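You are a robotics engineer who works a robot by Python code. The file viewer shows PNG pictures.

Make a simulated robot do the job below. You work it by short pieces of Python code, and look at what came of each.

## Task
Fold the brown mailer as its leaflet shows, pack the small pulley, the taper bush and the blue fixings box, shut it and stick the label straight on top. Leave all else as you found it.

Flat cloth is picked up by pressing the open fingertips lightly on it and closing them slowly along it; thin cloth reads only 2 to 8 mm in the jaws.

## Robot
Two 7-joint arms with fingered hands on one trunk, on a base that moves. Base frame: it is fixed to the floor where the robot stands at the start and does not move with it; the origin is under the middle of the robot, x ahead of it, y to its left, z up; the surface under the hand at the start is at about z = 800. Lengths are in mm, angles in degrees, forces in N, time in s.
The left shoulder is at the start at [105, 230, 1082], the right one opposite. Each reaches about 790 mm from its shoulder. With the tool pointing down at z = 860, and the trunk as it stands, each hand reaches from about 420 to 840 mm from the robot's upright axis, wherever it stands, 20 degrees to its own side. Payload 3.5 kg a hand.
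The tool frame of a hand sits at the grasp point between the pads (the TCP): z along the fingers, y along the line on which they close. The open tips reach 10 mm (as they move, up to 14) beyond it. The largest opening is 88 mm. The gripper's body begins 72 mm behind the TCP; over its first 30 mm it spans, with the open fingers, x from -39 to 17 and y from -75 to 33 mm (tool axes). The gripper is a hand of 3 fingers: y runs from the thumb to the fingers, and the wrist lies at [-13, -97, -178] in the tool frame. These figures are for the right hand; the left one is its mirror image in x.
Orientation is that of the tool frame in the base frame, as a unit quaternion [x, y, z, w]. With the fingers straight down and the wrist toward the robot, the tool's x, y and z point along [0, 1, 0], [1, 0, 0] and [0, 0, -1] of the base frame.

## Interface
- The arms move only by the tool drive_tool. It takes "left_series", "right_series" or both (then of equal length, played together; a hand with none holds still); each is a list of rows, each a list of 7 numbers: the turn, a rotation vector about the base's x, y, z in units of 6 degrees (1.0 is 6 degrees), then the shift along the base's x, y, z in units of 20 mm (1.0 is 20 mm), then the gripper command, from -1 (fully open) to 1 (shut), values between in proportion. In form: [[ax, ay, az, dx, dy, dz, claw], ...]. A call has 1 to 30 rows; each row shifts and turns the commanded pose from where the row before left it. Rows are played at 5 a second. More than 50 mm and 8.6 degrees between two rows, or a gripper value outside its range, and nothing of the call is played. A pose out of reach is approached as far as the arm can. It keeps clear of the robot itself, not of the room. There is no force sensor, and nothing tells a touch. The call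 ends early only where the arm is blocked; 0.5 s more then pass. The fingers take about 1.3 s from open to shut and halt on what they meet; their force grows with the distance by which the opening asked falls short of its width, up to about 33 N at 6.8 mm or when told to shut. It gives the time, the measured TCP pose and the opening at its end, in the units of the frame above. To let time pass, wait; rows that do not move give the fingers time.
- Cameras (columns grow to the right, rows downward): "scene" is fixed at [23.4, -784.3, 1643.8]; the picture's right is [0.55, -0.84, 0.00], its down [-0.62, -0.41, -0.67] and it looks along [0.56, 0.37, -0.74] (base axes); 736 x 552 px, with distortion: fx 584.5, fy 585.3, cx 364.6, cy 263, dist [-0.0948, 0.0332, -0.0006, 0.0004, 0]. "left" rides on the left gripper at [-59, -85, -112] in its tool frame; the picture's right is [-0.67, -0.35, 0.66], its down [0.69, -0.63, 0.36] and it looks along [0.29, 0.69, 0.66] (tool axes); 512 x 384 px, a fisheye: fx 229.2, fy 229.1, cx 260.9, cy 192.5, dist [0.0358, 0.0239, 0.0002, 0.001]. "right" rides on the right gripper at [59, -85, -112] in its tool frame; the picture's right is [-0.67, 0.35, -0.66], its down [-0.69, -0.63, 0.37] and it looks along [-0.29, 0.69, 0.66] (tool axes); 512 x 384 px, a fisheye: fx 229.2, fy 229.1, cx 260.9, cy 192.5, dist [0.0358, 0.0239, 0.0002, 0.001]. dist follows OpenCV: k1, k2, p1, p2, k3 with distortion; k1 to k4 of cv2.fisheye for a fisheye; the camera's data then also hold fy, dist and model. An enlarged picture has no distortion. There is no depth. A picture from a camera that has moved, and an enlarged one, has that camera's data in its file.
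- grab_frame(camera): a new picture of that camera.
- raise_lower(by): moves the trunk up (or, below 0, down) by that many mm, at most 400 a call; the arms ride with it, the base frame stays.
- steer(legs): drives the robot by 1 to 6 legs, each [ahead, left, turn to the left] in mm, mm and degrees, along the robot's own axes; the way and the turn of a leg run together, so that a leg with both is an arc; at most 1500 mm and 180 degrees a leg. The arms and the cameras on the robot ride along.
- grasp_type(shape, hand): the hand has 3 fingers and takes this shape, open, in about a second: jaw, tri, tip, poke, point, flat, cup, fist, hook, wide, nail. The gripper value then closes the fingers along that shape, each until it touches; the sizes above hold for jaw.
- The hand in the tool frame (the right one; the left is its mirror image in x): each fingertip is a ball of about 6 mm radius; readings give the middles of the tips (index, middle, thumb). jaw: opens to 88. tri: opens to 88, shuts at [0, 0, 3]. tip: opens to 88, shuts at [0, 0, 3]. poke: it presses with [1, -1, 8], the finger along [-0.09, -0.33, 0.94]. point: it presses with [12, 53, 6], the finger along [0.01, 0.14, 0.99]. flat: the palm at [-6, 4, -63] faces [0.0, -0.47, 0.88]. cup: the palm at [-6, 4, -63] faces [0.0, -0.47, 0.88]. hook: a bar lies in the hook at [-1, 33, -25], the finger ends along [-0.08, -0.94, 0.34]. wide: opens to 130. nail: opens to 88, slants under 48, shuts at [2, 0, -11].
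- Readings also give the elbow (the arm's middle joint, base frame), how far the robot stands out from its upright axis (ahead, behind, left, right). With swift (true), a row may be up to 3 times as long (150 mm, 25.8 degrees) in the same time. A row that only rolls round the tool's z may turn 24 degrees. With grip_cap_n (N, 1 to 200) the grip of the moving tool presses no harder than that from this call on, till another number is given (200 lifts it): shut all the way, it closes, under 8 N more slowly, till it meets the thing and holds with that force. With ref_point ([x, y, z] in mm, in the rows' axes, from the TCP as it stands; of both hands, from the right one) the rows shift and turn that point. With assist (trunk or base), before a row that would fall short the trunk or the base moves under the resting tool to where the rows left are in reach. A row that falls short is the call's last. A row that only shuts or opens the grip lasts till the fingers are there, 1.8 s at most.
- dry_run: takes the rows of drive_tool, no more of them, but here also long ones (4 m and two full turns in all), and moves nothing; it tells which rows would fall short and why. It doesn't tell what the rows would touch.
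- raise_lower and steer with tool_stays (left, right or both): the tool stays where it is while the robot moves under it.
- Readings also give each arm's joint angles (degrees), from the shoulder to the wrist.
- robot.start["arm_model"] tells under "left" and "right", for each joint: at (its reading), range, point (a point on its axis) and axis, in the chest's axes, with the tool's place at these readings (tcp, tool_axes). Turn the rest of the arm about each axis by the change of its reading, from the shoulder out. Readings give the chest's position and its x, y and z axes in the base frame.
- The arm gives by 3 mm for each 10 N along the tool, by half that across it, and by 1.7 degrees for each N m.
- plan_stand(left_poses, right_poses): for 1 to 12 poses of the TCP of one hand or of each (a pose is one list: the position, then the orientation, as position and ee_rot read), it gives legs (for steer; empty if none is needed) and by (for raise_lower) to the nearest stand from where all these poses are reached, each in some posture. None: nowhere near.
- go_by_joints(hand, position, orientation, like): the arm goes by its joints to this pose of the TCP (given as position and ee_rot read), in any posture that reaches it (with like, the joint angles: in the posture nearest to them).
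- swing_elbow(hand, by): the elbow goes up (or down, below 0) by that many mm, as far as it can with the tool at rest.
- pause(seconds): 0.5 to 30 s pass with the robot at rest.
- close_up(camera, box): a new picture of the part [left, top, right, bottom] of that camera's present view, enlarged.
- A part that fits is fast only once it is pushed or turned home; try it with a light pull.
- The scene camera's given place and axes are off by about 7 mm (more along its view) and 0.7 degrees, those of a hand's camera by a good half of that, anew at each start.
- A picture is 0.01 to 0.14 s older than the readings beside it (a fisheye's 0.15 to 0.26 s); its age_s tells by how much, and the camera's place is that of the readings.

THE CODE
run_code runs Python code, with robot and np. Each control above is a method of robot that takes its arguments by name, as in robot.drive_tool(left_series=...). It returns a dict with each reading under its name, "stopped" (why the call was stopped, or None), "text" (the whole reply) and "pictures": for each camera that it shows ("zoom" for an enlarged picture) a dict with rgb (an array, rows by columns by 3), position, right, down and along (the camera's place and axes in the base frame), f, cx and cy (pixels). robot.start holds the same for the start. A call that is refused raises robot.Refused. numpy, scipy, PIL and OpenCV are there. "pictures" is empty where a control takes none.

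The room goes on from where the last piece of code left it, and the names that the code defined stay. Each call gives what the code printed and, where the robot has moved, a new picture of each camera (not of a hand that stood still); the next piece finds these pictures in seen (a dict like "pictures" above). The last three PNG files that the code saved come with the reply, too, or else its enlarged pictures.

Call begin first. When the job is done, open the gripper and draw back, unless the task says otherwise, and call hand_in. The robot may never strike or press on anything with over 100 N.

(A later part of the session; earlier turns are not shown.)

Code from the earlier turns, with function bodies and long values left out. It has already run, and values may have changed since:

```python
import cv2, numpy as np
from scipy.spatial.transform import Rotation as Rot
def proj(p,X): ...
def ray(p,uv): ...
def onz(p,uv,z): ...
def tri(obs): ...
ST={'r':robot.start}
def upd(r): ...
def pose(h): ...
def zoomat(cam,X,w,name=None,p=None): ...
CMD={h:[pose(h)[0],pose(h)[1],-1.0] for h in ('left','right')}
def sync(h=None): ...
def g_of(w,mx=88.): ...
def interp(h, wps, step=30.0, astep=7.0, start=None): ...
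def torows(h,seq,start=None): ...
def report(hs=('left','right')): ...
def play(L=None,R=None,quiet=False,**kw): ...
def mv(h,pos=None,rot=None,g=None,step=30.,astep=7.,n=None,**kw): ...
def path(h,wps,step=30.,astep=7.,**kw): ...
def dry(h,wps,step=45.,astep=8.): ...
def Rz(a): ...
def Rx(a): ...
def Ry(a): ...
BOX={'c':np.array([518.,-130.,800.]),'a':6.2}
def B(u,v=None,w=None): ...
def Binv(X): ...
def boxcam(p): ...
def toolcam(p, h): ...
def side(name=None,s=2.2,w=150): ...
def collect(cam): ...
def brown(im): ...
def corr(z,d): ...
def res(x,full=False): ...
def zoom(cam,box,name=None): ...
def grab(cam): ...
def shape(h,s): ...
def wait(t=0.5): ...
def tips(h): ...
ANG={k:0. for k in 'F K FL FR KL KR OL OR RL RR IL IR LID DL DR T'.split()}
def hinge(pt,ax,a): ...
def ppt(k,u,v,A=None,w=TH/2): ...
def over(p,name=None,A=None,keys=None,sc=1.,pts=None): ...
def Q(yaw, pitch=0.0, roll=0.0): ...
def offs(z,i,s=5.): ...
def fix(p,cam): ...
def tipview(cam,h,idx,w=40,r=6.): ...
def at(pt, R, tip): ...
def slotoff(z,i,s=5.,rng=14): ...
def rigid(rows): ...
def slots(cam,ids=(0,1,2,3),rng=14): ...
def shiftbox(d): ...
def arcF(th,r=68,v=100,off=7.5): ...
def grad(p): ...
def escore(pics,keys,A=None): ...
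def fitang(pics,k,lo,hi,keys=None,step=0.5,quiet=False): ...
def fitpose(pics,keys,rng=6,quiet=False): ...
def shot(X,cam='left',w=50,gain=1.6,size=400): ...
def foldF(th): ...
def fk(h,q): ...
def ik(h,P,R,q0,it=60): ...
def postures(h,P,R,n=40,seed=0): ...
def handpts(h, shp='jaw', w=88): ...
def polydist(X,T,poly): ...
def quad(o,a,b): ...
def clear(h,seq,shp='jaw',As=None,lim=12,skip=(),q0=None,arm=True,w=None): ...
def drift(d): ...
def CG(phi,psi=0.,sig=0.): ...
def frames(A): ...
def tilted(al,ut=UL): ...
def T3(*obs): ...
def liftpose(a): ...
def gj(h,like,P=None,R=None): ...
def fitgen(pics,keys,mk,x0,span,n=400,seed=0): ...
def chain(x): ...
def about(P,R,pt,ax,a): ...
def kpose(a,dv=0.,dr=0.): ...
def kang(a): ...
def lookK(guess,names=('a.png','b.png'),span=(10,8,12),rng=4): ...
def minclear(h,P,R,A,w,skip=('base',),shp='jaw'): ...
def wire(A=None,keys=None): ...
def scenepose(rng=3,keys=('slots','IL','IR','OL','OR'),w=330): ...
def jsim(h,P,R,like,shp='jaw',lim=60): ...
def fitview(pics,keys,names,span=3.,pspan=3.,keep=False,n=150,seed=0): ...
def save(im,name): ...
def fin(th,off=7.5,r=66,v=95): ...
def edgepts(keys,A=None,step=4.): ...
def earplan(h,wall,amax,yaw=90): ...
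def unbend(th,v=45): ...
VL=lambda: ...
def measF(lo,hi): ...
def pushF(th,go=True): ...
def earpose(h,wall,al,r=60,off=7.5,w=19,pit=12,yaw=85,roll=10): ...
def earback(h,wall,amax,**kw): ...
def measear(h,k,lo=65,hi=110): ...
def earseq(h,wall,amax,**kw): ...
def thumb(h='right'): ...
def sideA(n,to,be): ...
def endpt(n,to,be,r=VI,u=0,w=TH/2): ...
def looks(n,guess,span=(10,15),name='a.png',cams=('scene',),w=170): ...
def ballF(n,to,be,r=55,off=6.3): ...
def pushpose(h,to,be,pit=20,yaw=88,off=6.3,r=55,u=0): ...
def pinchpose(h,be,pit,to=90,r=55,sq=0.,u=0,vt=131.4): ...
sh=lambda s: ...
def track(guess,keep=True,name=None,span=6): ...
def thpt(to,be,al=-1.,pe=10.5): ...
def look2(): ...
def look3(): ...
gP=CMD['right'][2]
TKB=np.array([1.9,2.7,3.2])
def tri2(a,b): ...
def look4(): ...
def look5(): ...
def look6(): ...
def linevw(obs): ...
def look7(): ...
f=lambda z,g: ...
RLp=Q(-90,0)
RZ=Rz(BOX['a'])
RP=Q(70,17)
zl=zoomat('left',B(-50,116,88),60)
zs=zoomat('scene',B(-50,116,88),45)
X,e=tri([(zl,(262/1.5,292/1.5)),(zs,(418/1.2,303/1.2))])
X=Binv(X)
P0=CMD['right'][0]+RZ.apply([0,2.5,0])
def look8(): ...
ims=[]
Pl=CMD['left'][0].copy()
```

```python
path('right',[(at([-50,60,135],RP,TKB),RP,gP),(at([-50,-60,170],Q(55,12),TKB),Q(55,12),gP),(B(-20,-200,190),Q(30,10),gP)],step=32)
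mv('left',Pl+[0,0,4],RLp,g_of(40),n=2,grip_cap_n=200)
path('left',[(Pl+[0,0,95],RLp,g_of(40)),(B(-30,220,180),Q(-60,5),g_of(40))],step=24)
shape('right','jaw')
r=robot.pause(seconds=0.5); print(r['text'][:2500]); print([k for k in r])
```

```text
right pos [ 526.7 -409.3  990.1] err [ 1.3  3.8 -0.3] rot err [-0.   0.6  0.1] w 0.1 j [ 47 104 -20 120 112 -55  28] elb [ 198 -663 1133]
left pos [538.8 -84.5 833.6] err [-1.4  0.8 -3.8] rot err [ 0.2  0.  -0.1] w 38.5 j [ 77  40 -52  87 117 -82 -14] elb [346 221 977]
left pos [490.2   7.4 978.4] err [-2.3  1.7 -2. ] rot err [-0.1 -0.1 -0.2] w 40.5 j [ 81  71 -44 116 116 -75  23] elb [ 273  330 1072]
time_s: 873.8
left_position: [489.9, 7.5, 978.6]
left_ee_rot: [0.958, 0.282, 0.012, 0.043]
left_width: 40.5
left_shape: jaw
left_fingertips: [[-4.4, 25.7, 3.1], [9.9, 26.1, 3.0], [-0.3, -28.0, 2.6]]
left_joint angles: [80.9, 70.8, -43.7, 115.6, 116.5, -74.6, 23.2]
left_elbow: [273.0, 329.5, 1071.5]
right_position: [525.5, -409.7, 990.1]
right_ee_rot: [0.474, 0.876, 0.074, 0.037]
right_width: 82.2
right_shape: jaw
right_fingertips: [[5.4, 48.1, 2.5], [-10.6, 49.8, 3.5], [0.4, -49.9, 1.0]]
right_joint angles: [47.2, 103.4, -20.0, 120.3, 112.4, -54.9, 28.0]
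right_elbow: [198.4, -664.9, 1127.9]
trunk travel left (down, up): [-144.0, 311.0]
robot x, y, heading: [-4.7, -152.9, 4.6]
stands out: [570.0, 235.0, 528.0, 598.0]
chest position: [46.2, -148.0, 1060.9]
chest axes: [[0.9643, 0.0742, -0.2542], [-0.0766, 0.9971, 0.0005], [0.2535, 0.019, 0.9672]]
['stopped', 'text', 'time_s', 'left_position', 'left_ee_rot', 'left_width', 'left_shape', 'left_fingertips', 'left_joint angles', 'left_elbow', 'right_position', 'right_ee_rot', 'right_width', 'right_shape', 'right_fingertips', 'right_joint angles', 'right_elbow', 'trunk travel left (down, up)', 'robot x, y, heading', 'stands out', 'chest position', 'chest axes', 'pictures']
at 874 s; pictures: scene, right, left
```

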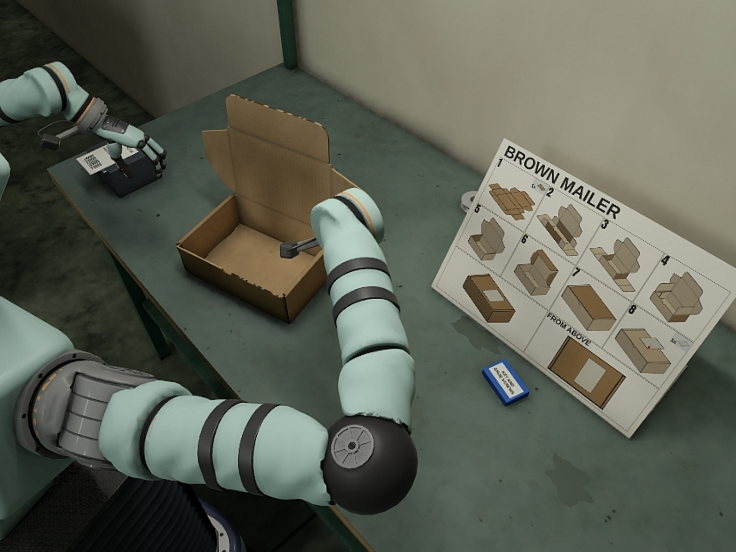

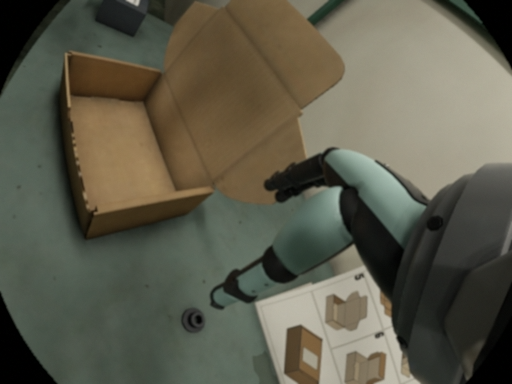

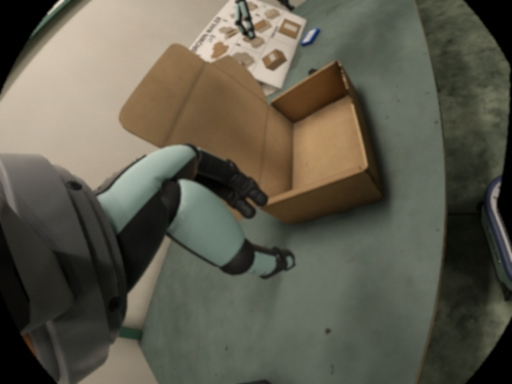

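```python
upd(r) if False else None
Pp=np.array([920,-468,815.])
for yaw,pit in ((0,0),(-10,5),(-30,0)):
    Rq=Q(yaw-BOX['a'],pit)
    print(yaw,pit,robot.plan_stand(right_poses=[list(Pp)+list(Rq.as_quat())])['text'][:400])
print(dry('left',[(np.array([430,60,1000.]),Q(-125,15),g_of(40))]))
z=zoom('scene',[0,330,400,552],'a.png')
```

```text
0 0 legs: [[225.0, 0.0, 0.0], [0.0, 0.0, 15.0]]
by: 0.0
-10 5 legs: [[225.0, 0.0, 0.0], [0.0, 0.0, 15.0]]
by: 0.0
-30 0 legs: [[225.0, 0.0, 0.0], [0.0, 0.0, 15.0]]
by: 0.0
left hand would fall short: row 8, 9 (row 8: joint 5 at its end (1 is at the shoulder); short by 9.0 mm and 7.0 degrees; another posture of the arm reaches the last pose; with assist the robot looks for a place from which the rows are in reach)
left fingertips at the last pose, as now bent (base frame): [[411.0, 42.0, 1001.0], [424.0, 34.0, 1001.0], [442.0, 82.0, 988.0]]
at 874 s; pictures: scene, a.png
```

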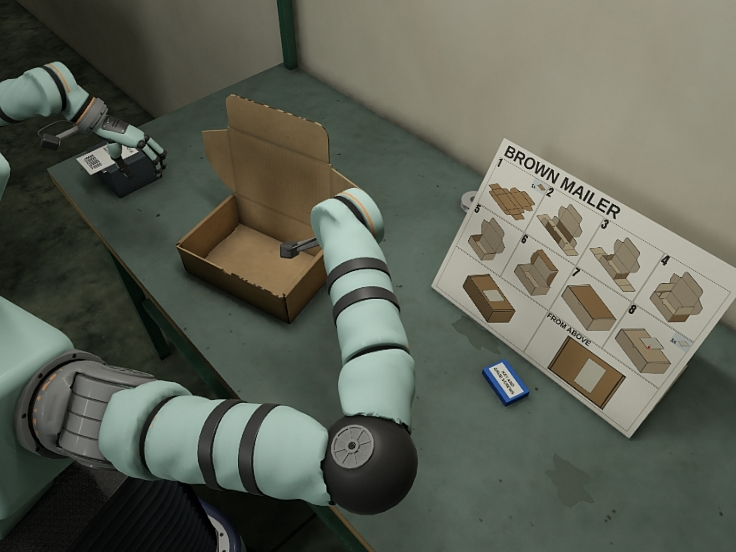

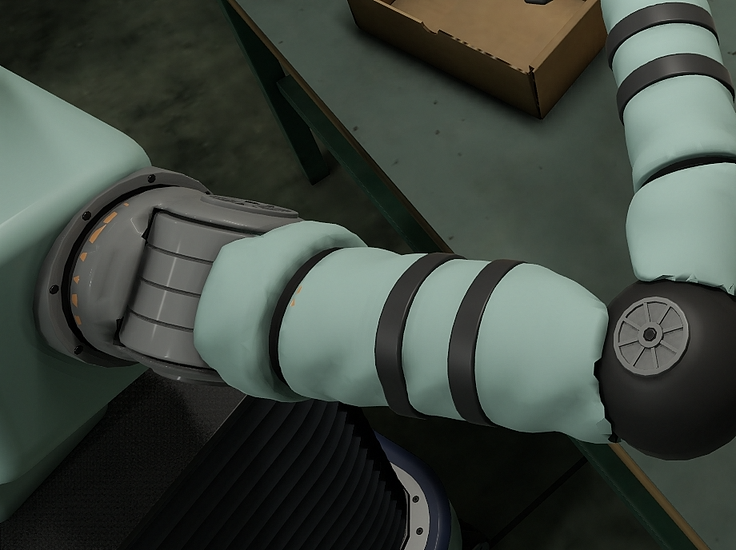

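```python
for yaw,pit,rl in ((-105,10,0),(-110,0,0),(-100,10,25),(-100,10,-25)):
    Rq=Q(yaw,pit,rl); print(yaw,pit,rl,np.round(Rq.apply([.29,.69,.66]),2),dry('left',[(np.array([400,60,1000.]),Rq,g_of(40))])[:150])
```

```text
-105 10 0 [ 0.12 -0.84 -0.53] every row is in reach
left fingertips at the last pose, as now bent (base frame): [[388.0, 36.0, 999.0], [403.0, 33.0, 999.0], [404.0, 86.0, 990.0]]
-110 0 0 [ 0.08 -0.74 -0.66] every row is in reach
left fingertips at the last pose, as now bent (base frame): [[386.0, 38.0, 994.0], [401.0, 34.0, 994.0], [407.0, 87.0, 994.0]]
-100 10 25 [ 0.45 -0.82 -0.35] every row is in reach
left fingertips at the last pose, as now bent (base frame): [[392.0, 35.0, 997.0], [406.0, 35.0, 1003.0], [403.0, 87.0, 990.0]]
-100 10 -25 [-0.11 -0.8  -0.59] left hand would fall short: row 6, 7 (row 6: joint 5 at its end (1 is at the shoulder); short by 9.0 mm and 4.0 degrees; another posture of the arm re
at 874 s; pictures: scene
```

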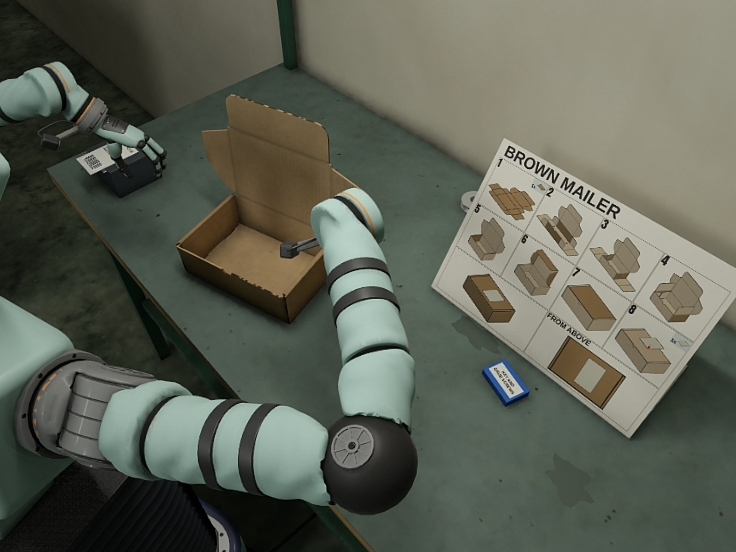

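```python
mv('left',np.array([400,60,1000.]),Q(-110,5),g_of(40))
pl=grab('left'); im=cv2.resize(np.clip((pl['rgb']/255.)**0.6*255,0,255).astype(np.uint8),None,fx=2.2,fy=2.2,interpolation=cv2.INTER_CUBIC)
def dline(im,p,pts,col,sc):
    uv=np.array([proj(p,x) for x in pts]).reshape(-1,2)*sc
    cv2.polylines(im,[np.round(uv).astype(np.int32)],False,col,1)
ax=np.array([-4.7,-152.9]); 
for z_,r_,c in ((800,100,(255,0,0)),(800,150,(255,255,0)),(250,250,(0,255,255))):
    dline(im,pl,[np.r_[ax+r_*np.array([np.cos(t),np.sin(t)]),z_] for t in np.linspace(-1.6,1.9,30)],c,2.2)
dline(im,pl,[np.array([330+170*t,-220+640*t,800]) for t in np.linspace(-.8,.6,30)],(255,0,255),2.2)
save(im,'a.png'); print(pl['position'])
```

```text
left pos [397.9  60.6 997.6] err [-2.1  0.6 -2.4] rot err [-0.3 -0.2 -0.2] w 40.5 j [  74   76  -34  112  164 -102  -21] elb [ 242  351 1070]
[ 371.23  175.18 1102.57]
at 876 s; pictures: scene, left, a.png
```

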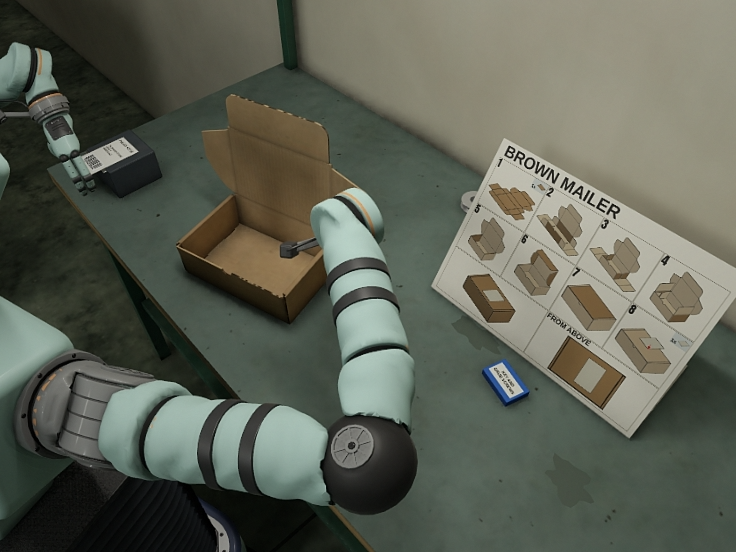

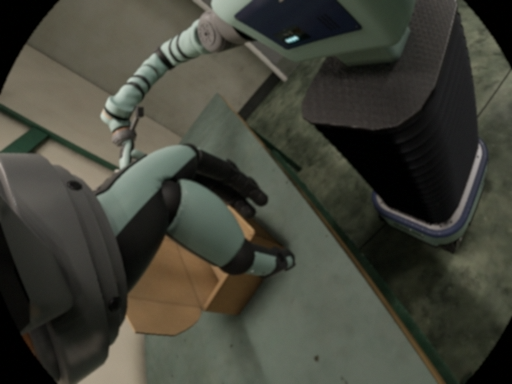

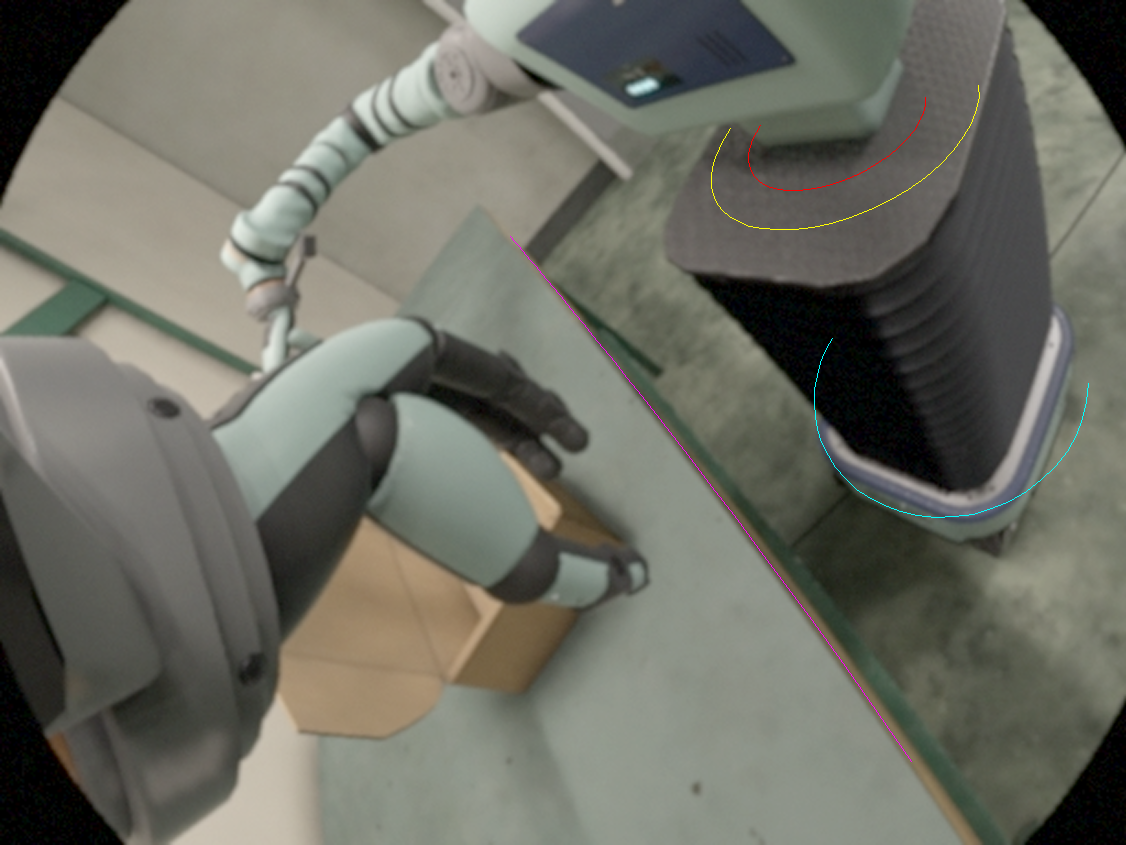

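```python
def tob(X): return Rz(-4.6).apply(np.array(X).reshape(3)-[-4.7,-152.9,0])
for z_ in (700,750,800,850,900):
    print(z_,[np.round(tob(onz(pl,(a/2.2,b/2.2),z_))[:2]).tolist() for a,b in ((715,135),(668,215),(668,258),(700,277),(830,285),(880,277),(940,220),(985,90),(1003,15))])
for z_ in (200,250,300,350):
    print(z_,[np.round(tob(onz(pl,(a/2.2,b/2.2),z_))[:2]).tolist() for a,b in ((815,425),(830,462),(900,500),(965,522),(1010,510),(1050,430),(1072,335))])
```

```text
700 [[-142.0, -325.0], [40.0, -320.0], [122.0, -262.0], [149.0, -179.0], [139.0, 10.0], [121.0, 61.0], [41.0, 101.0], [-170.0, 105.0], [-340.0, 103.0]]
750 [[-75.0, -248.0], [84.0, -243.0], [157.0, -192.0], [181.0, -120.0], [171.0, 46.0], [156.0, 91.0], [86.0, 125.0], [-99.0, 129.0], [-248.0, 127.0]]
800 [[-7.0, -170.0], [129.0, -167.0], [192.0, -123.0], [212.0, -61.0], [204.0, 81.0], [190.0, 120.0], [131.0, 150.0], [-28.0, 153.0], [-156.0, 151.0]]
850 [[60.0, -93.0], [174.0, -90.0], [226.0, -54.0], [243.0, -2.0], [236.0, 117.0], [225.0, 149.0], [175.0, 174.0], [43.0, 177.0], [-64.0, 175.0]]
900 [[128.0, -16.0], [219.0, -14.0], [261.0, 16.0], [274.0, 57.0], [269.0, 152.0], [260.0, 178.0], [220.0, 198.0], [114.0, 201.0], [28.0, 199.0]]
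200 [[148.0, -223.0], [207.0, -154.0], [221.0, 8.0], [211.0, 129.0], [164.0, 189.0], [12.0, 203.0], [-174.0, 190.0]]
250 [[162.0, -194.0], [218.0, -129.0], [231.0, 24.0], [222.0, 139.0], [177.0, 195.0], [34.0, 208.0], [-142.0, 196.0]]
300 [[176.0, -165.0], [228.0, -104.0], [241.0, 40.0], [232.0, 148.0], [190.0, 201.0], [55.0, 213.0], [-110.0, 202.0]]
350 [[190.0, -136.0], [239.0, -79.0], [251.0, 56.0], [243.0, 157.0], [203.0, 207.0], [77.0, 218.0], [-78.0, 208.0]]
at 876 s; pictures: none, as the robot has not moved
```

```python
import copy
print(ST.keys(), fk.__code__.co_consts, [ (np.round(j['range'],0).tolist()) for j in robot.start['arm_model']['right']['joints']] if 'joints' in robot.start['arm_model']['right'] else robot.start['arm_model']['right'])
upd(robot.pause(seconds=0.5))
R_real=ST['r']
def virt(x,y,hd):
    r=dict(R_real); x0,y0,h0=R_real['robot x, y, heading']; Rr=Rz(hd-h0)
    r['chest position']=list(Rr.apply(np.array(R_real['chest position'])-[x0,y0,0])+[x,y,0]); r['chest axes']=[list(Rr.apply(a)) for a in R_real['chest axes']]
    ST['r']=r
def real(): ST['r']=R_real
def edgegap(x,y,hd):
    nrm=np.array([0.9665,-0.2567]); d=(np.array([330,-220])-[x,y])@nrm; th=np.radians(hd+14.88)
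    return d-(150*abs(np.cos(th))+87*abs(np.sin(th))+70), d-(165*abs(np.cos(th))+130*abs(np.sin(th))+70)
q=np.array(R_real['right_joint angles']); out=fk('right',q); print(np.round(out[0],1),np.round(out[2],0), R_real['right_position'])
virt(48,-251,25); out=fk('right',q); print(np.round(out[2],0),edgegap(48,-251,25)); real()
```

```text
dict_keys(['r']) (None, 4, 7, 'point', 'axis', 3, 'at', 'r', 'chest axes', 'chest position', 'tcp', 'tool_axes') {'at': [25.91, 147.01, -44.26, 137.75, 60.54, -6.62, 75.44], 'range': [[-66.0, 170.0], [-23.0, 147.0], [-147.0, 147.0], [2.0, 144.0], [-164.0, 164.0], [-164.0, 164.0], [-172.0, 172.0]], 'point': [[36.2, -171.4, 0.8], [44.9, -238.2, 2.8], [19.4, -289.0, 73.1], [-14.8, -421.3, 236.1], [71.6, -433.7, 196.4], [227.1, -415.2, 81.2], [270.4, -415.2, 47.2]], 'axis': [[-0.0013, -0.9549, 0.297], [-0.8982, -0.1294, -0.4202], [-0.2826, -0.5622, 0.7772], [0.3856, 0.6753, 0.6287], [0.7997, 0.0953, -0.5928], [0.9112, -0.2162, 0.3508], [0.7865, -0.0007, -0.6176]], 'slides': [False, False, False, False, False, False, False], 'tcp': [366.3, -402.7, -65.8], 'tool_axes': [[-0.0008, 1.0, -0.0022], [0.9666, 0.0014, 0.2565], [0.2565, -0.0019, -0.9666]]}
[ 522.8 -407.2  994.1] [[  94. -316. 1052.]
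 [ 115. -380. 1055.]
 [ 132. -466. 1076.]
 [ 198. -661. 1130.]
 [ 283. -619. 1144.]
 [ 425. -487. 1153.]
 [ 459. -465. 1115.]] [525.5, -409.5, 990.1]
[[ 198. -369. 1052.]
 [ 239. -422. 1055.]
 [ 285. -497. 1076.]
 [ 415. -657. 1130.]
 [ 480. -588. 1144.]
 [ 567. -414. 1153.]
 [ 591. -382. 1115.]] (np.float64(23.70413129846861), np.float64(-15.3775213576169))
at 876 s; pictures: scene
```

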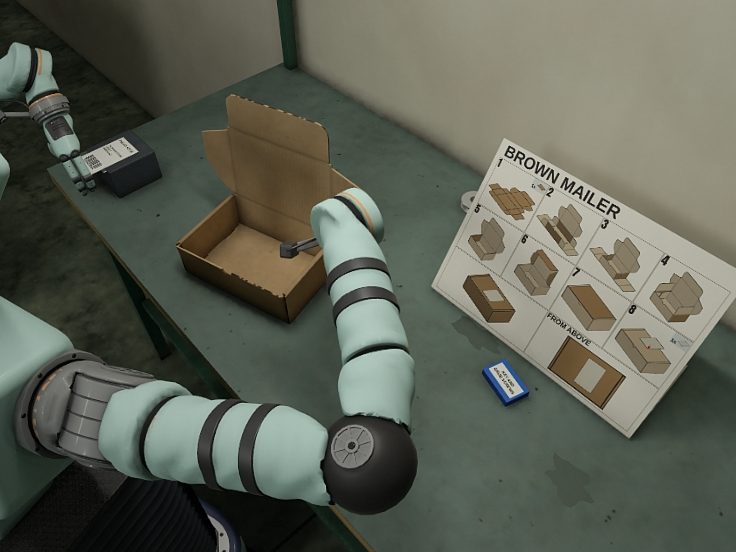

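```python
def QA(yaw,pit=0,rl=0): return Q(yaw-BOX['a'],pit,rl)
pz=zoomat('scene',B(0,0,40),220)
A,ims=fitview([pz],['base','F','OL','IL','RL','K','OR','RR'],['OL','F','K'],span=3,pspan=5,keep=True); RZ=Rz(BOX['a'])
ANG['K']=87
seq=[(np.array([560,-450,1020.]),QA(-5,15),-1.)]
clear('right',seq,lim=60); print(dry('right',seq))
path('right',seq)
pr=grab('right'); z1=zoomat('right',[920,-468,810],130); save(cv2.resize(z1['rgb'],(900,900)),'a.png')
z2=zoomat('scene',[920,-468,810],40); save(z2['rgb'],'b.png')
```

```text
view fit: shift [-0.1  1.  -0.4] turn -1.02 {'OL': 89.8, 'F': 86.1, 'K': 89.3} score 577
right 1 rows; ik err 0.0 q [ 59  97 -25 124  87 -84  86] | 
every row is in reach
right fingertips at the last pose, as now bent (base frame): [[608.0, -448.0, 1029.0], [609.0, -463.0, 1028.0], [512.0, -445.0, 1006.0]]
right pos [ 561.1 -446.3 1020. ] err [1.1 3.7 0. ] rot err [0.3 0.7 0.1] w 82.1 j [ 62  97 -26 124  89 -86  86] elb [ 230 -655 1112]
at 878 s; pictures: scene, right, a.png, b.png
```

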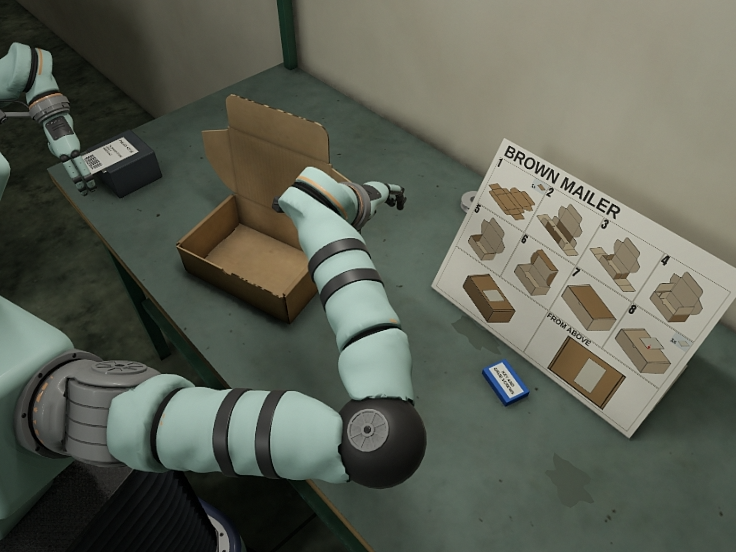

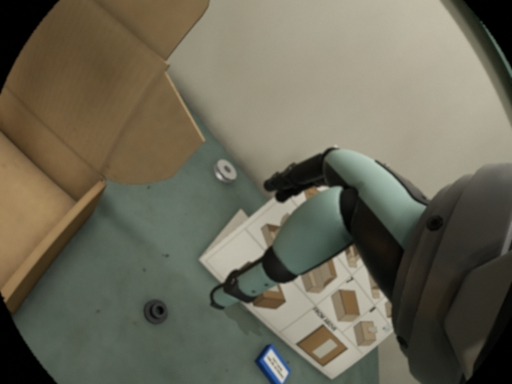

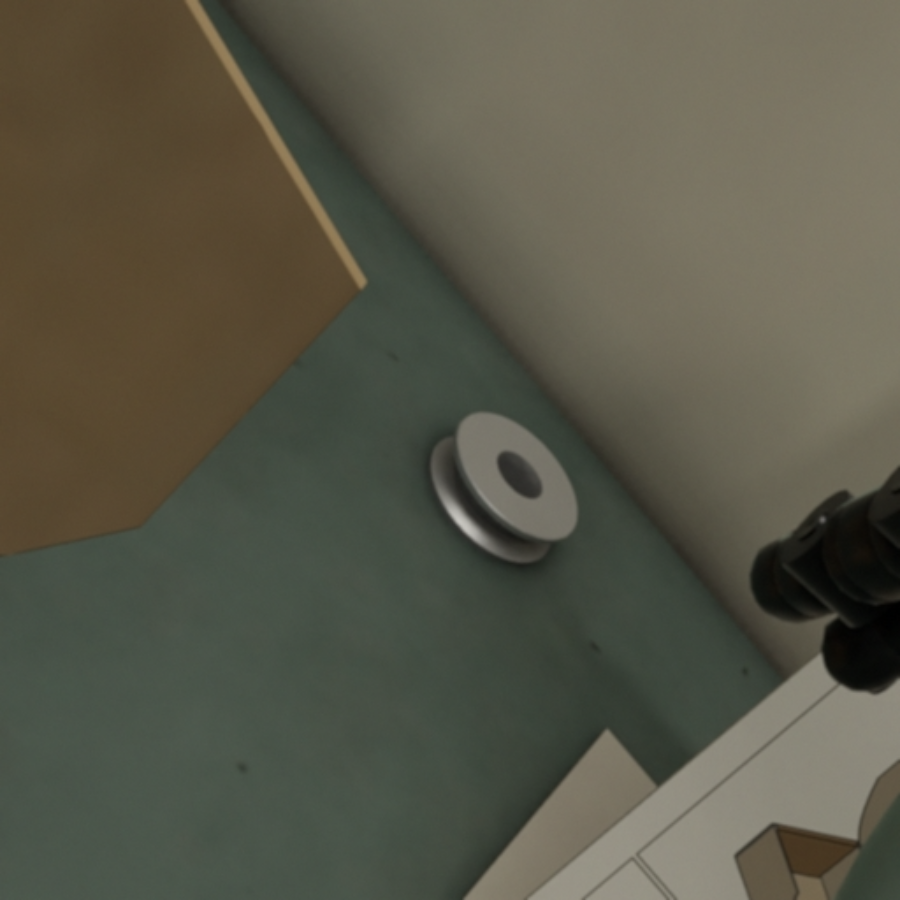

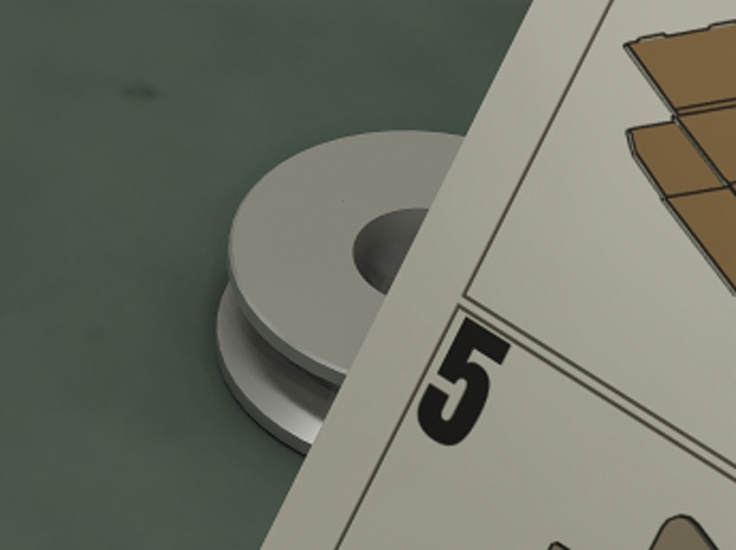

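```python
s_=900/z1['rgb'].shape[1]
X,e=tri([(z1,(520/s_,475/s_)),(z2,(418,256))]); print(X,e)
for z_ in (820,822,824):
    print(z_,onz(z1,(520/s_,475/s_),z_),onz(z2,(418,256),z_),'dia',np.linalg.norm(onz(z1,(468/s_,418/s_),z_)-onz(z1,(570/s_,535/s_),z_)), np.linalg.norm(onz(z2,(230,250),z_)-onz(z2,(418,256),z_))*2)
w1=onz(z1,(225/s_,5/s_),800.4)[0]; w2=onz(z1,(788/s_,676/s_),800.4)[0]; print(w1,w2)
dw=(w2-w1)/np.linalg.norm(w2-w1); pc=onz(z1,(520/s_,475/s_),822)[0]; print('wall dist',np.cross(dw,pc-w1)[2], np.degrees(np.arctan2(dw[1],dw[0])))
print('leaf rear foot',onz(z1,(607/s_,729/s_),800.4))
```

```text
[ 909.42 -479.05  826.27] [0.3 0.3]
820 [[ 920.04 -481.22  820.  ]] [[ 915.93 -476.85  820.  ]] dia 57.82757704398528 54.87902479314435
822 [[ 916.82 -480.52  822.  ]] [[ 913.73 -477.61  822.  ]] dia 57.429948559173 54.7449312049515
824 [[ 913.6  -479.82  824.  ]] [[ 911.53 -478.38  824.  ]] dia 57.032320074360676 54.61083761675875
[1073.73 -281.62  800.4 ] [ 977.1  -644.48  800.4 ]
wall dist -100.43993046902958 -104.91246724617292
leaf rear foot [[ 859.61 -560.87  800.4 ]]
at 878 s; pictures: none, as the robot has not moved
```

```python
PU=np.array([913,-479,815.])
R_real=ST['r']
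q0=np.array(R_real['right_joint angles'])
def plan(yaw,pit):
    Rq=QA(yaw,pit); g=g_of(76)
    return [(PU+[-300,35,200],QA(yaw,15),g),(PU+[-200,25,170],QA(yaw,15),g),(PU+[-100,15,130],QA(yaw,12),g),(PU+[-25,5,80],QA(yaw,8),g),(PU+[0,0,35],Rq,g),(PU,Rq,g)]
for hd in (25,32,40):
  for sy in (-400,-430):
    # place the axis so that the gap to the table is 25 and the shoulder has y=sy
    off=Rz(hd).apply([101,-236,0]); y=sy-off[1]; x=0
    for _ in range(5): x+=(edgegap(x,y,hd)[0]-25)/0.9665
    virt(x,y,hd); print('--',hd,round(x),round(y),'shoulder',np.round(np.array([x,y])+off[:2]))
    for yaw in (-10,-25):
        seq=plan(yaw,4); W=seq[-1][0]+seq[-1][1].apply([-13,-97,-178]); print(yaw,'dist',round(np.linalg.norm(W-np.r_[np.array([x,y])+off[:2],1055])),end=' ')
        clear('right',seq,lim=45,q0=q0,skip=('table',),w=76)
real()
```

```text
-- 25 53 -229 shoulder [ 244. -400.]
-10 dist 568 right 6 rows; ik err 0.1 q [ 64  64 -35  44  69 -62  47] | forearm/leaflet 4.9@5, wrist/leaflet 20.7@4, forearm/leafback 25.9@4, wrist/leafback 27.1@4, flange/leafback 40.6@4, flange/leaflet 41.0@3
-25 dist 571 right 6 rows; ik err 0.2 q [ 67  61 -38  43  61 -70  69] | camera/T 12.3@1, forearm/leaflet 28.5@5, camera/LID 33.0@1, camera/DR 36.1@1, forearm/DR 43.7@5
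-- 25 45 -259 shoulder [ 236. -430.]
-10 dist 573 right 6 rows; ik err 0.3 q [ 68  60 -36  41  66 -62  49] | forearm/leaflet 3.5@5, wrist/leaflet 20.7@4, forearm/leafback 25.9@4, wrist/leafback 27.1@4, flange/leafback 40.6@4, flange/leaflet 41.0@3
-25 dist 577 right 6 rows; ik err 0.2 q [ 72  58 -41  38  60 -70  70] | camera/T 12.3@1, forearm/leaflet 27.8@5, camera/LID 33.0@1, camera/DR 36.1@1
-- 32 51 -253 shoulder [ 262. -400.]
-10 dist 551 right 6 rows; ik err 10.6 q [ 55  76 -39  54  75 -59  56] | forearm/leaflet 0.4@5, wrist/leaflet 20.7@4, forearm/leafback 25.8@4, wrist/leafback 27.1@4, flange/leafback 40.6@4, flange/leaflet 41.0@3
-25 dist 553 right 6 rows; ik err 0.3 q [ 57  72 -37  53  66 -71  77] | camera/T 12.3@1, forearm/leaflet 23.2@5, camera/LID 33.0@1, camera/DR 36.1@1
-- 32 43 -283 shoulder [ 254. -430.]
-10 dist 555 right 6 rows; ik err 0.4 q [ 58  71 -37  52  71 -62  57] | forearm/leaflet -1.8@5, wrist/leaflet 20.7@4, forearm/leafback 25.8@4, wrist/leafback 27.1@4, flange/leafback 40.6@4, flange/leaflet 41.0@3
-25 dist 559 right 6 rows; ik err 0.4 q [ 62  69 -40  50  65 -73  78] | camera/T 12.3@1, forearm/leaflet 21.9@5, camera/LID 33.0@1, camera/DR 36.1@1
-- 40 52 -284 shoulder [ 281. -400.]
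-10 dist 532 right 6 rows; ik err 36.5 q [  92   92 -117   63   94  -32   65] | forearm/leaflet 7.0@5, wrist/leaflet 20.7@4, forearm/leafback 25.8@4, wrist/leafback 27.1@4, flange/leafback 40.6@4, flange/leaflet 41.0@3
-25 dist 534 right 6 rows; ik err 27.3 q [ 51  87 -50  62  76 -65  86] | camera/T 12.3@1, forearm/leaflet 20.8@5, camera/LID 33.0@1, camera/DR 36.1@1
-- 40 44 -314 shoulder [ 273. -430.]
-10 dist 537 right 6 rows; ik err 29.6 q [ 54  87 -54  61  80 -53  67] | forearm/leaflet -3.3@5, wrist/leaflet 20.7@4, forearm/leafback 25.9@4, wrist/leafback 27.1@4, flange/leafback 40.6@4, flange/leaflet 41.0@3
-25 dist 540 right 6 rows; ik err 9.1 q [ 44  74 -20  58  62 -79  82] | camera/T 12.3@1, forearm/leaflet 15.2@5, camera/LID 33.0@1, camera/DR 36.1@1
at 878 s; pictures: none, as the robot has not moved
```

```python
R_real=ST['r']
hd=27; off=Rz(hd).apply([101,-236,0]); y=-395-off[1]; x=0
for _ in range(5): x+=(edgegap(x,y,hd)[0]-27)/0.9665
STAND=(x,y,hd); print(STAND)
g76=g_of(76)
def plan2():
    return [(np.array([620,-470,1030.]),QA(-5,15),g76),(np.array([700,-472,1020.]),QA(-10,15),g76),(np.array([780,-470,1000.]),QA(-15,15),g76),(np.array([850,-468,960.]),QA(-25,12),g76),(PU+[-15,8,80],QA(-33,8),g76),(PU+[0,0,35],QA(-35,4),g76),(PU,QA(-35,4),g76)]
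virt(*STAND)
seq=plan2(); fine=[]
for a,b in zip(seq[:-1],seq[1:]):
    fine+=[a,((a[0]+b[0])/2,Rot.from_quat([a[1].as_quat(),b[1].as_quat()]).mean(),a[2])]
fine.append(seq[-1])
for q_ in ([62,97,-26,124,89,-86,86],):
    clear('right',fine,lim=55,q0=np.array(q_,float),skip=('table',),w=76)
W=seq[-1][0]+seq[-1][1].apply([-13,-97,-178]); print(np.linalg.norm(W-np.r_[np.array([x,y])+off[:2],1055]))
print(postures('right',seq[0][0],seq[0][1])[:3])
real()
```

```text
(np.float64(51.184429590897196), np.float64(-230.5755007652394), 27)
right 13 rows; ik err 0.4 q [ 66  60 -33  41  56 -78  80] | forearm/DR 28.3@12, middletip/leaflet 36.9@3, middle/leaflet 38.4@3, middle/leafback 43.9@4, forearm/leaflet 44.1@12, middletip/leafback 45.3@4, palm/leaflet 46.5@5, palm/leafback 47.8@5, indextip/leaflet 50.7@3, index/leaflet 52.8@3, camera/T 53.3@3
572.8875566125045
[(np.float64(11.000563848248106), array([-38.45,  85.11,  76.  , 133.  ,  93.71, -97.87,  91.68]), array([ 320.99, -692.84, 1087.84])), (np.float64(10.89413055217392), array([ -32.9 ,   84.41,   72.38,  133.11,   94.67, -101.04,   91.92]), array([ 326.61, -691.9 , 1076.36])), (np.float64(10.560097096885329), array([ -20.28,   82.06,   64.51,  133.44,   97.06, -109.05,   92.77]), array([ 341.21, -687.17, 1048.61]))]
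at 878 s; pictures: none, as the robot has not moved
```

```python
path('right',[(np.array([625,-475,1035.]),QA(-5,15),g76)])
mv('left',np.array([420,60,1010.]),QA(-102,5),g_of(40))
x0,y0,h0=ST['r']['robot x, y, heading']
d=Rz(-27).apply([STAND[0]-28-x0,STAND[1]+7-y0,0])
r=upd(robot.steer(legs=[[0,0,27-h0],[float(d[0]),float(d[1]),0]],tool_stays='right')); print(r['stopped'],r['robot x, y, heading']); sync(); report()
print(edgegap(*r['robot x, y, heading']))
pl=grab('left'); im=cv2.resize(np.clip((pl['rgb']/255.)**0.6*255,0,255).astype(np.uint8),None,fx=2.2,fy=2.2,interpolation=cv2.INTER_CUBIC); save(im,'a.png')
```

```text
right pos [ 626.6 -471.2 1034.1] err [ 1.6  3.8 -0.9] rot err [0.2 0.7 0.3] w 77.5 j [ 68  87 -28 107  88 -88  74] elb [ 270 -638 1090]
left pos [ 418.6   61.1 1008.2] err [-1.4  1.1 -1.8] rot err [-0.2  0.1 -0.1] w 40.5 j [  77   75  -35  108  162 -102  -18] elb [ 250  345 1074]
None [27.5, -224.4, 26.8]
left pos [ 333.8  133.8 1008. ] err [0. 0. 0.] rot err [0. 0. 0.] w 40.5 j [  77   75  -35  108  162 -102  -18] elb [  70  330 1072]
right pos [ 628.5 -471.3 1035.8] err [0. 0. 0.] rot err [0. 0. 0.] w 78.3 j [ 52 148 -46 129  90 -41  82] elb [ 242 -600 1272]
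(np.float64(51.35385522431636), np.float64(11.55710344013437))
at 886 s; pictures: scene, right, left, a.png
```

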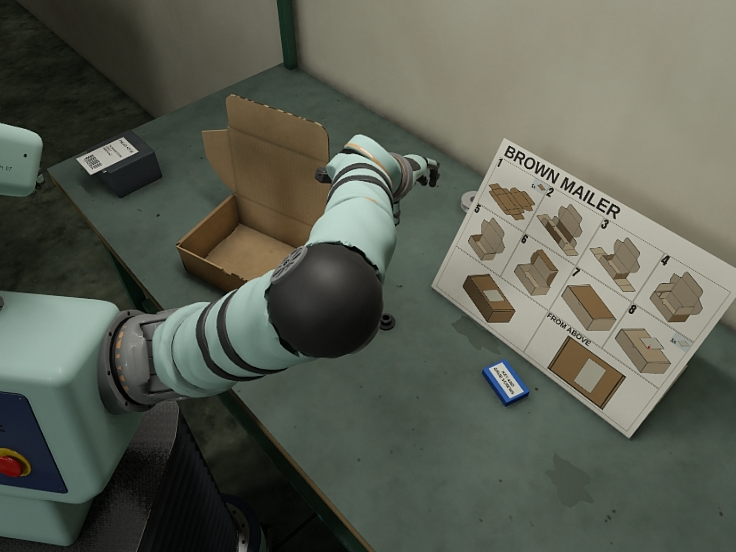

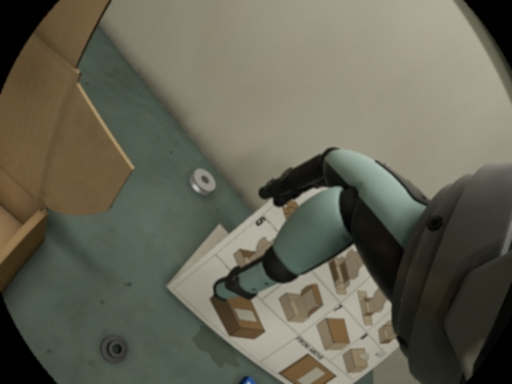

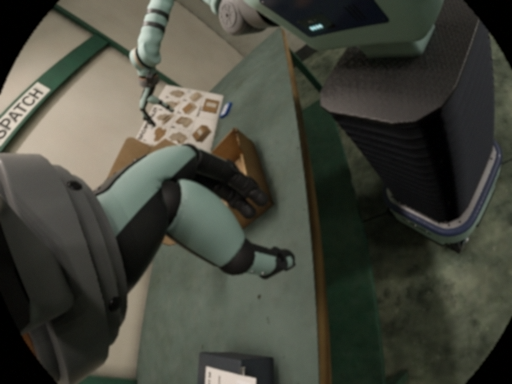

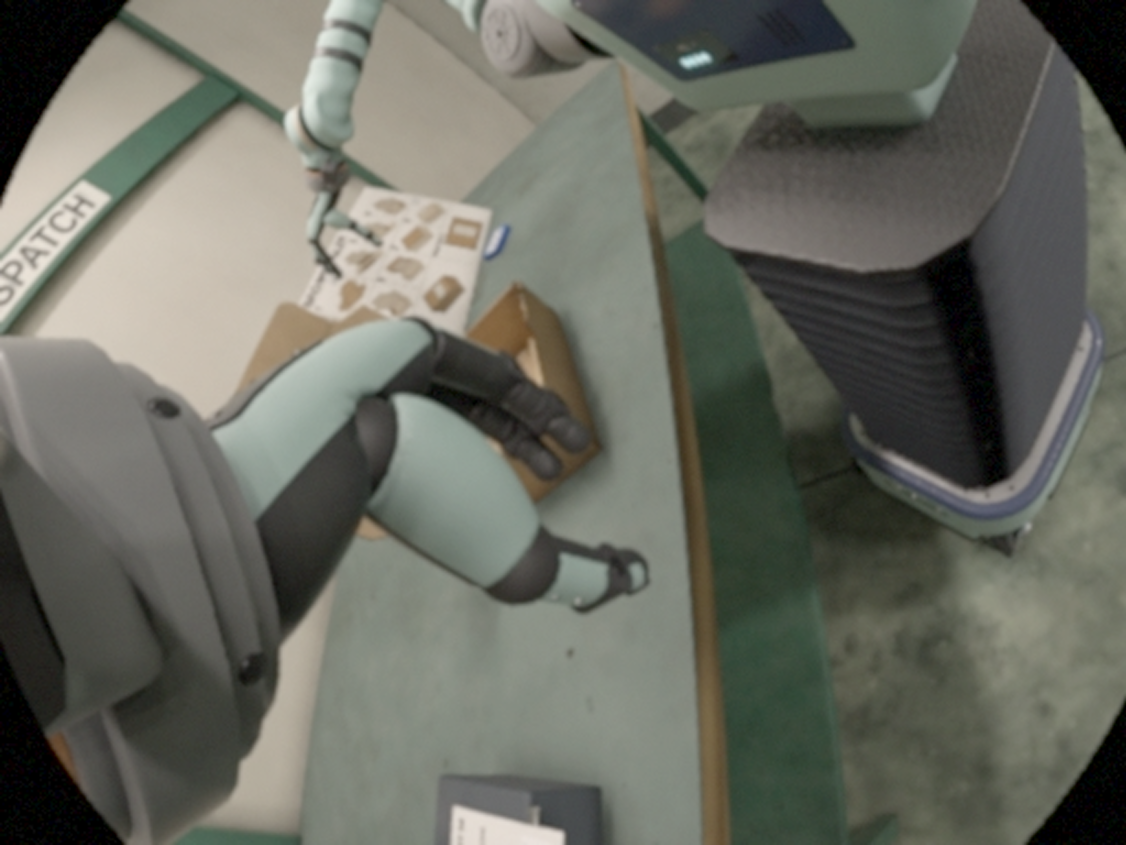

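```python
nrm=np.array([0.9665,-0.2567,0]); E0=np.array([330,-220,0])
ps=grab('scene'); zs=zoom('scene',[130,340,400,552],'b.png')
def dist(X): return np.round((np.array(X).reshape(-1,3)-E0)@nrm,1)
print('edge (left cam)',[dist(onz(pl,(a/2.2,b/2.2),800.4)) for a,b in ((648,220),(672,400),(692,600),(702,830))])
print('body',[ (z_,dist(onz(pl,(705/2.2,220/2.2),z_))) for z_ in (800,812,825)])
for z_ in (150,200,250,300): print(z_,'shelf',[dist(onz(pl,(a/2.2,b/2.2),z_))[0] for a,b in ((745,290),(800,490),(845,830))],'base',dist(onz(pl,(845/2.2,432/2.2),z_)))
```

```text
edge (left cam) [array([0.9]), array([2.]), array([0.8]), array([1.2])]
body [(800, array([-72.1])), (812, array([-76.4])), (825, array([-81.1]))]
150 shelf [np.float64(103.3), np.float64(98.0), np.float64(103.2)] base [-28.2]
200 shelf [np.float64(88.4), np.float64(83.4), np.float64(88.3)] base [-36.3]
250 shelf [np.float64(73.5), np.float64(68.7), np.float64(73.4)] base [-44.4]
300 shelf [np.float64(58.6), np.float64(54.1), np.float64(58.5)] base [-52.5]
at 886 s; pictures: b.png
```

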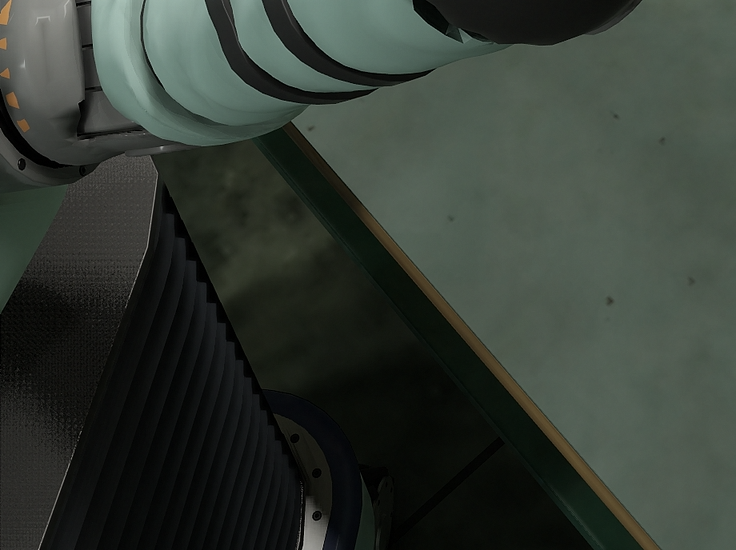

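```python
CMD['right'][0]=CMD['right'][0]-[1.6,3.8,-.9]; CMD['right'][1]=QA(-5,15)
seq=plan2()
path('right',[seq[1]])
r=upd(robot.steer(legs=[[26,-23,0]],tool_stays='right')); print(r['stopped'],r['robot x, y, heading']); sync('left'); report()
clear('right',seq[2:],lim=55,skip=('table',),w=76); print(dry('right',seq[2:]))
```

```text
right pos [ 698.4 -467.6 1018.3] err [-1.6  4.4 -1.7] rot err [0.6 0.7 0.4] w 78.3 j [ 49 128 -38 116  86 -59  90] elb [ 324 -621 1217]
None [59.9, -230.8, 26.6]
left pos [ 367.5  124.8 1008.6] err [0. 0. 0.] rot err [0. 0. 0.] w 40.5 j [  77   75  -35  108  162 -102  -18] elb [ 106  323 1072]
right pos [ 698.8 -467.2 1019.3] err [-1.2  4.8 -0.7] rot err [0.4 0.5 0.3] w 78.3 j [ 50 134 -40 124  86 -58  95] elb [ 333 -625 1237]
right 5 rows; ik err 0.3 q [ 66  62 -35  45  58 -80  84] | forearm/DR 36.0@4, forearm/leaflet 40.3@4, middle/leaflet 43.0@0, middle/leafback 43.9@0, middletip/leafback 45.3@0, middletip/leaflet 47.6@0, palm/leaflet 53.7@0
every row is in reach
right fingertips at the last pose, as now bent (base frame): [[948.0, -493.0, 811.0], [942.0, -508.0, 813.0], [875.0, -449.0, 808.0]]
at 888 s; pictures: scene, right, left
```

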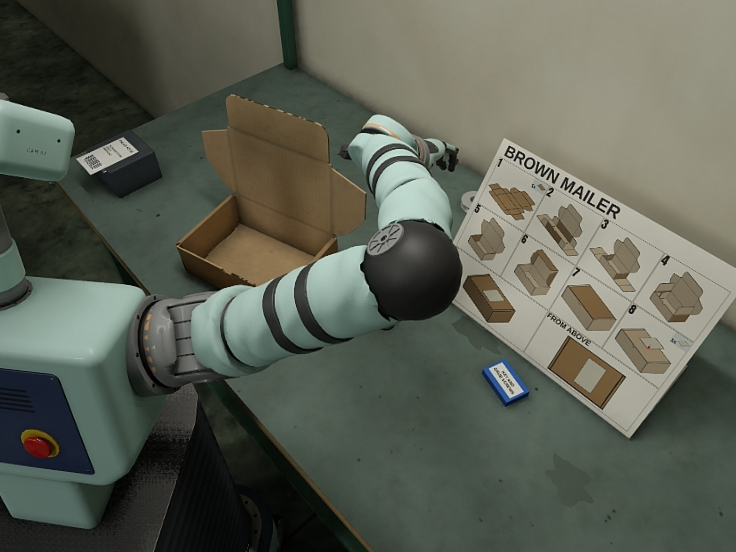

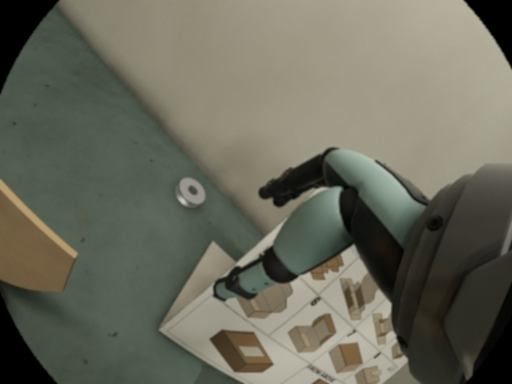

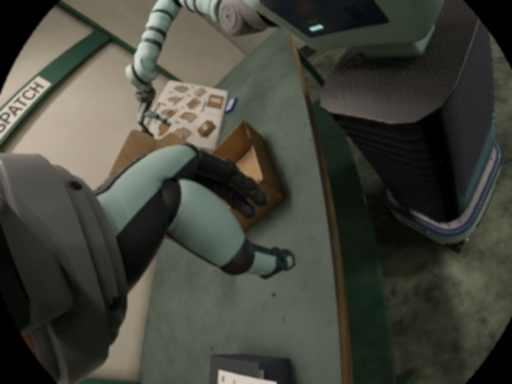

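```python
pr=grab('right'); print('leaf corner',onz(pr,(160,329),800.4),'rear',onz(pr,(214,241),800.4),'pulley',onz(pr,(192.5,191),823))
def here(h,shp='jaw',w=76,lim=70): clear(h,[(pose(h)[0],pose(h)[1],0)],shp,lim=lim,skip=('table',),w=w)
for wp in seq[2:4]:
    path('right',[wp]); here('right')
z1=zoomat('right',[913,-479,815],100); save(cv2.resize(z1['rgb'],(900,900)),'a.png')
```

```text
leaf corner [[ 671.   -507.81  800.4 ]] rear [[ 858.36 -556.18  800.4 ]] pulley [[ 912.02 -472.21  823.  ]]
right pos [ 778.8 -464.1 1002.6] err [-1.2  5.9  2.6] rot err [0.5 0.6 0.3] w 78.3 j [ 44 109 -25 106  83 -79  95] elb [ 424 -634 1150]
right 1 rows; ik err 0.1 q [ 45 107 -25 105  83 -80  94] | middle/leaflet 48.4@0, middle/leafback 49.5@0, middletip/leafback 51.1@0, middletip/leaflet 51.9@0, camera/T 55.1@0, palm/leaflet 59.2@0, palm/leafback 60.4@0, index/leaflet 62.5@0, indextip/leaflet 64.7@0, index/leafback 65.2@0, indextip/leafback 66.0@0
right pos [ 848.6 -462.   957.2] err [-1.4  6.  -2.8] rot err [0.7 0.4 0.7] w 78.3 j [ 58  85 -29  86  74 -96  95] elb [ 488 -590 1060]
right 1 rows; ik err 0.0 q [ 58  85 -29  86  74 -95  95] | palm/leafback 61.7@0, palm/leaflet 64.2@0, middle/leafback 68.4@0
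at 891 s; pictures: scene, right, a.png
```

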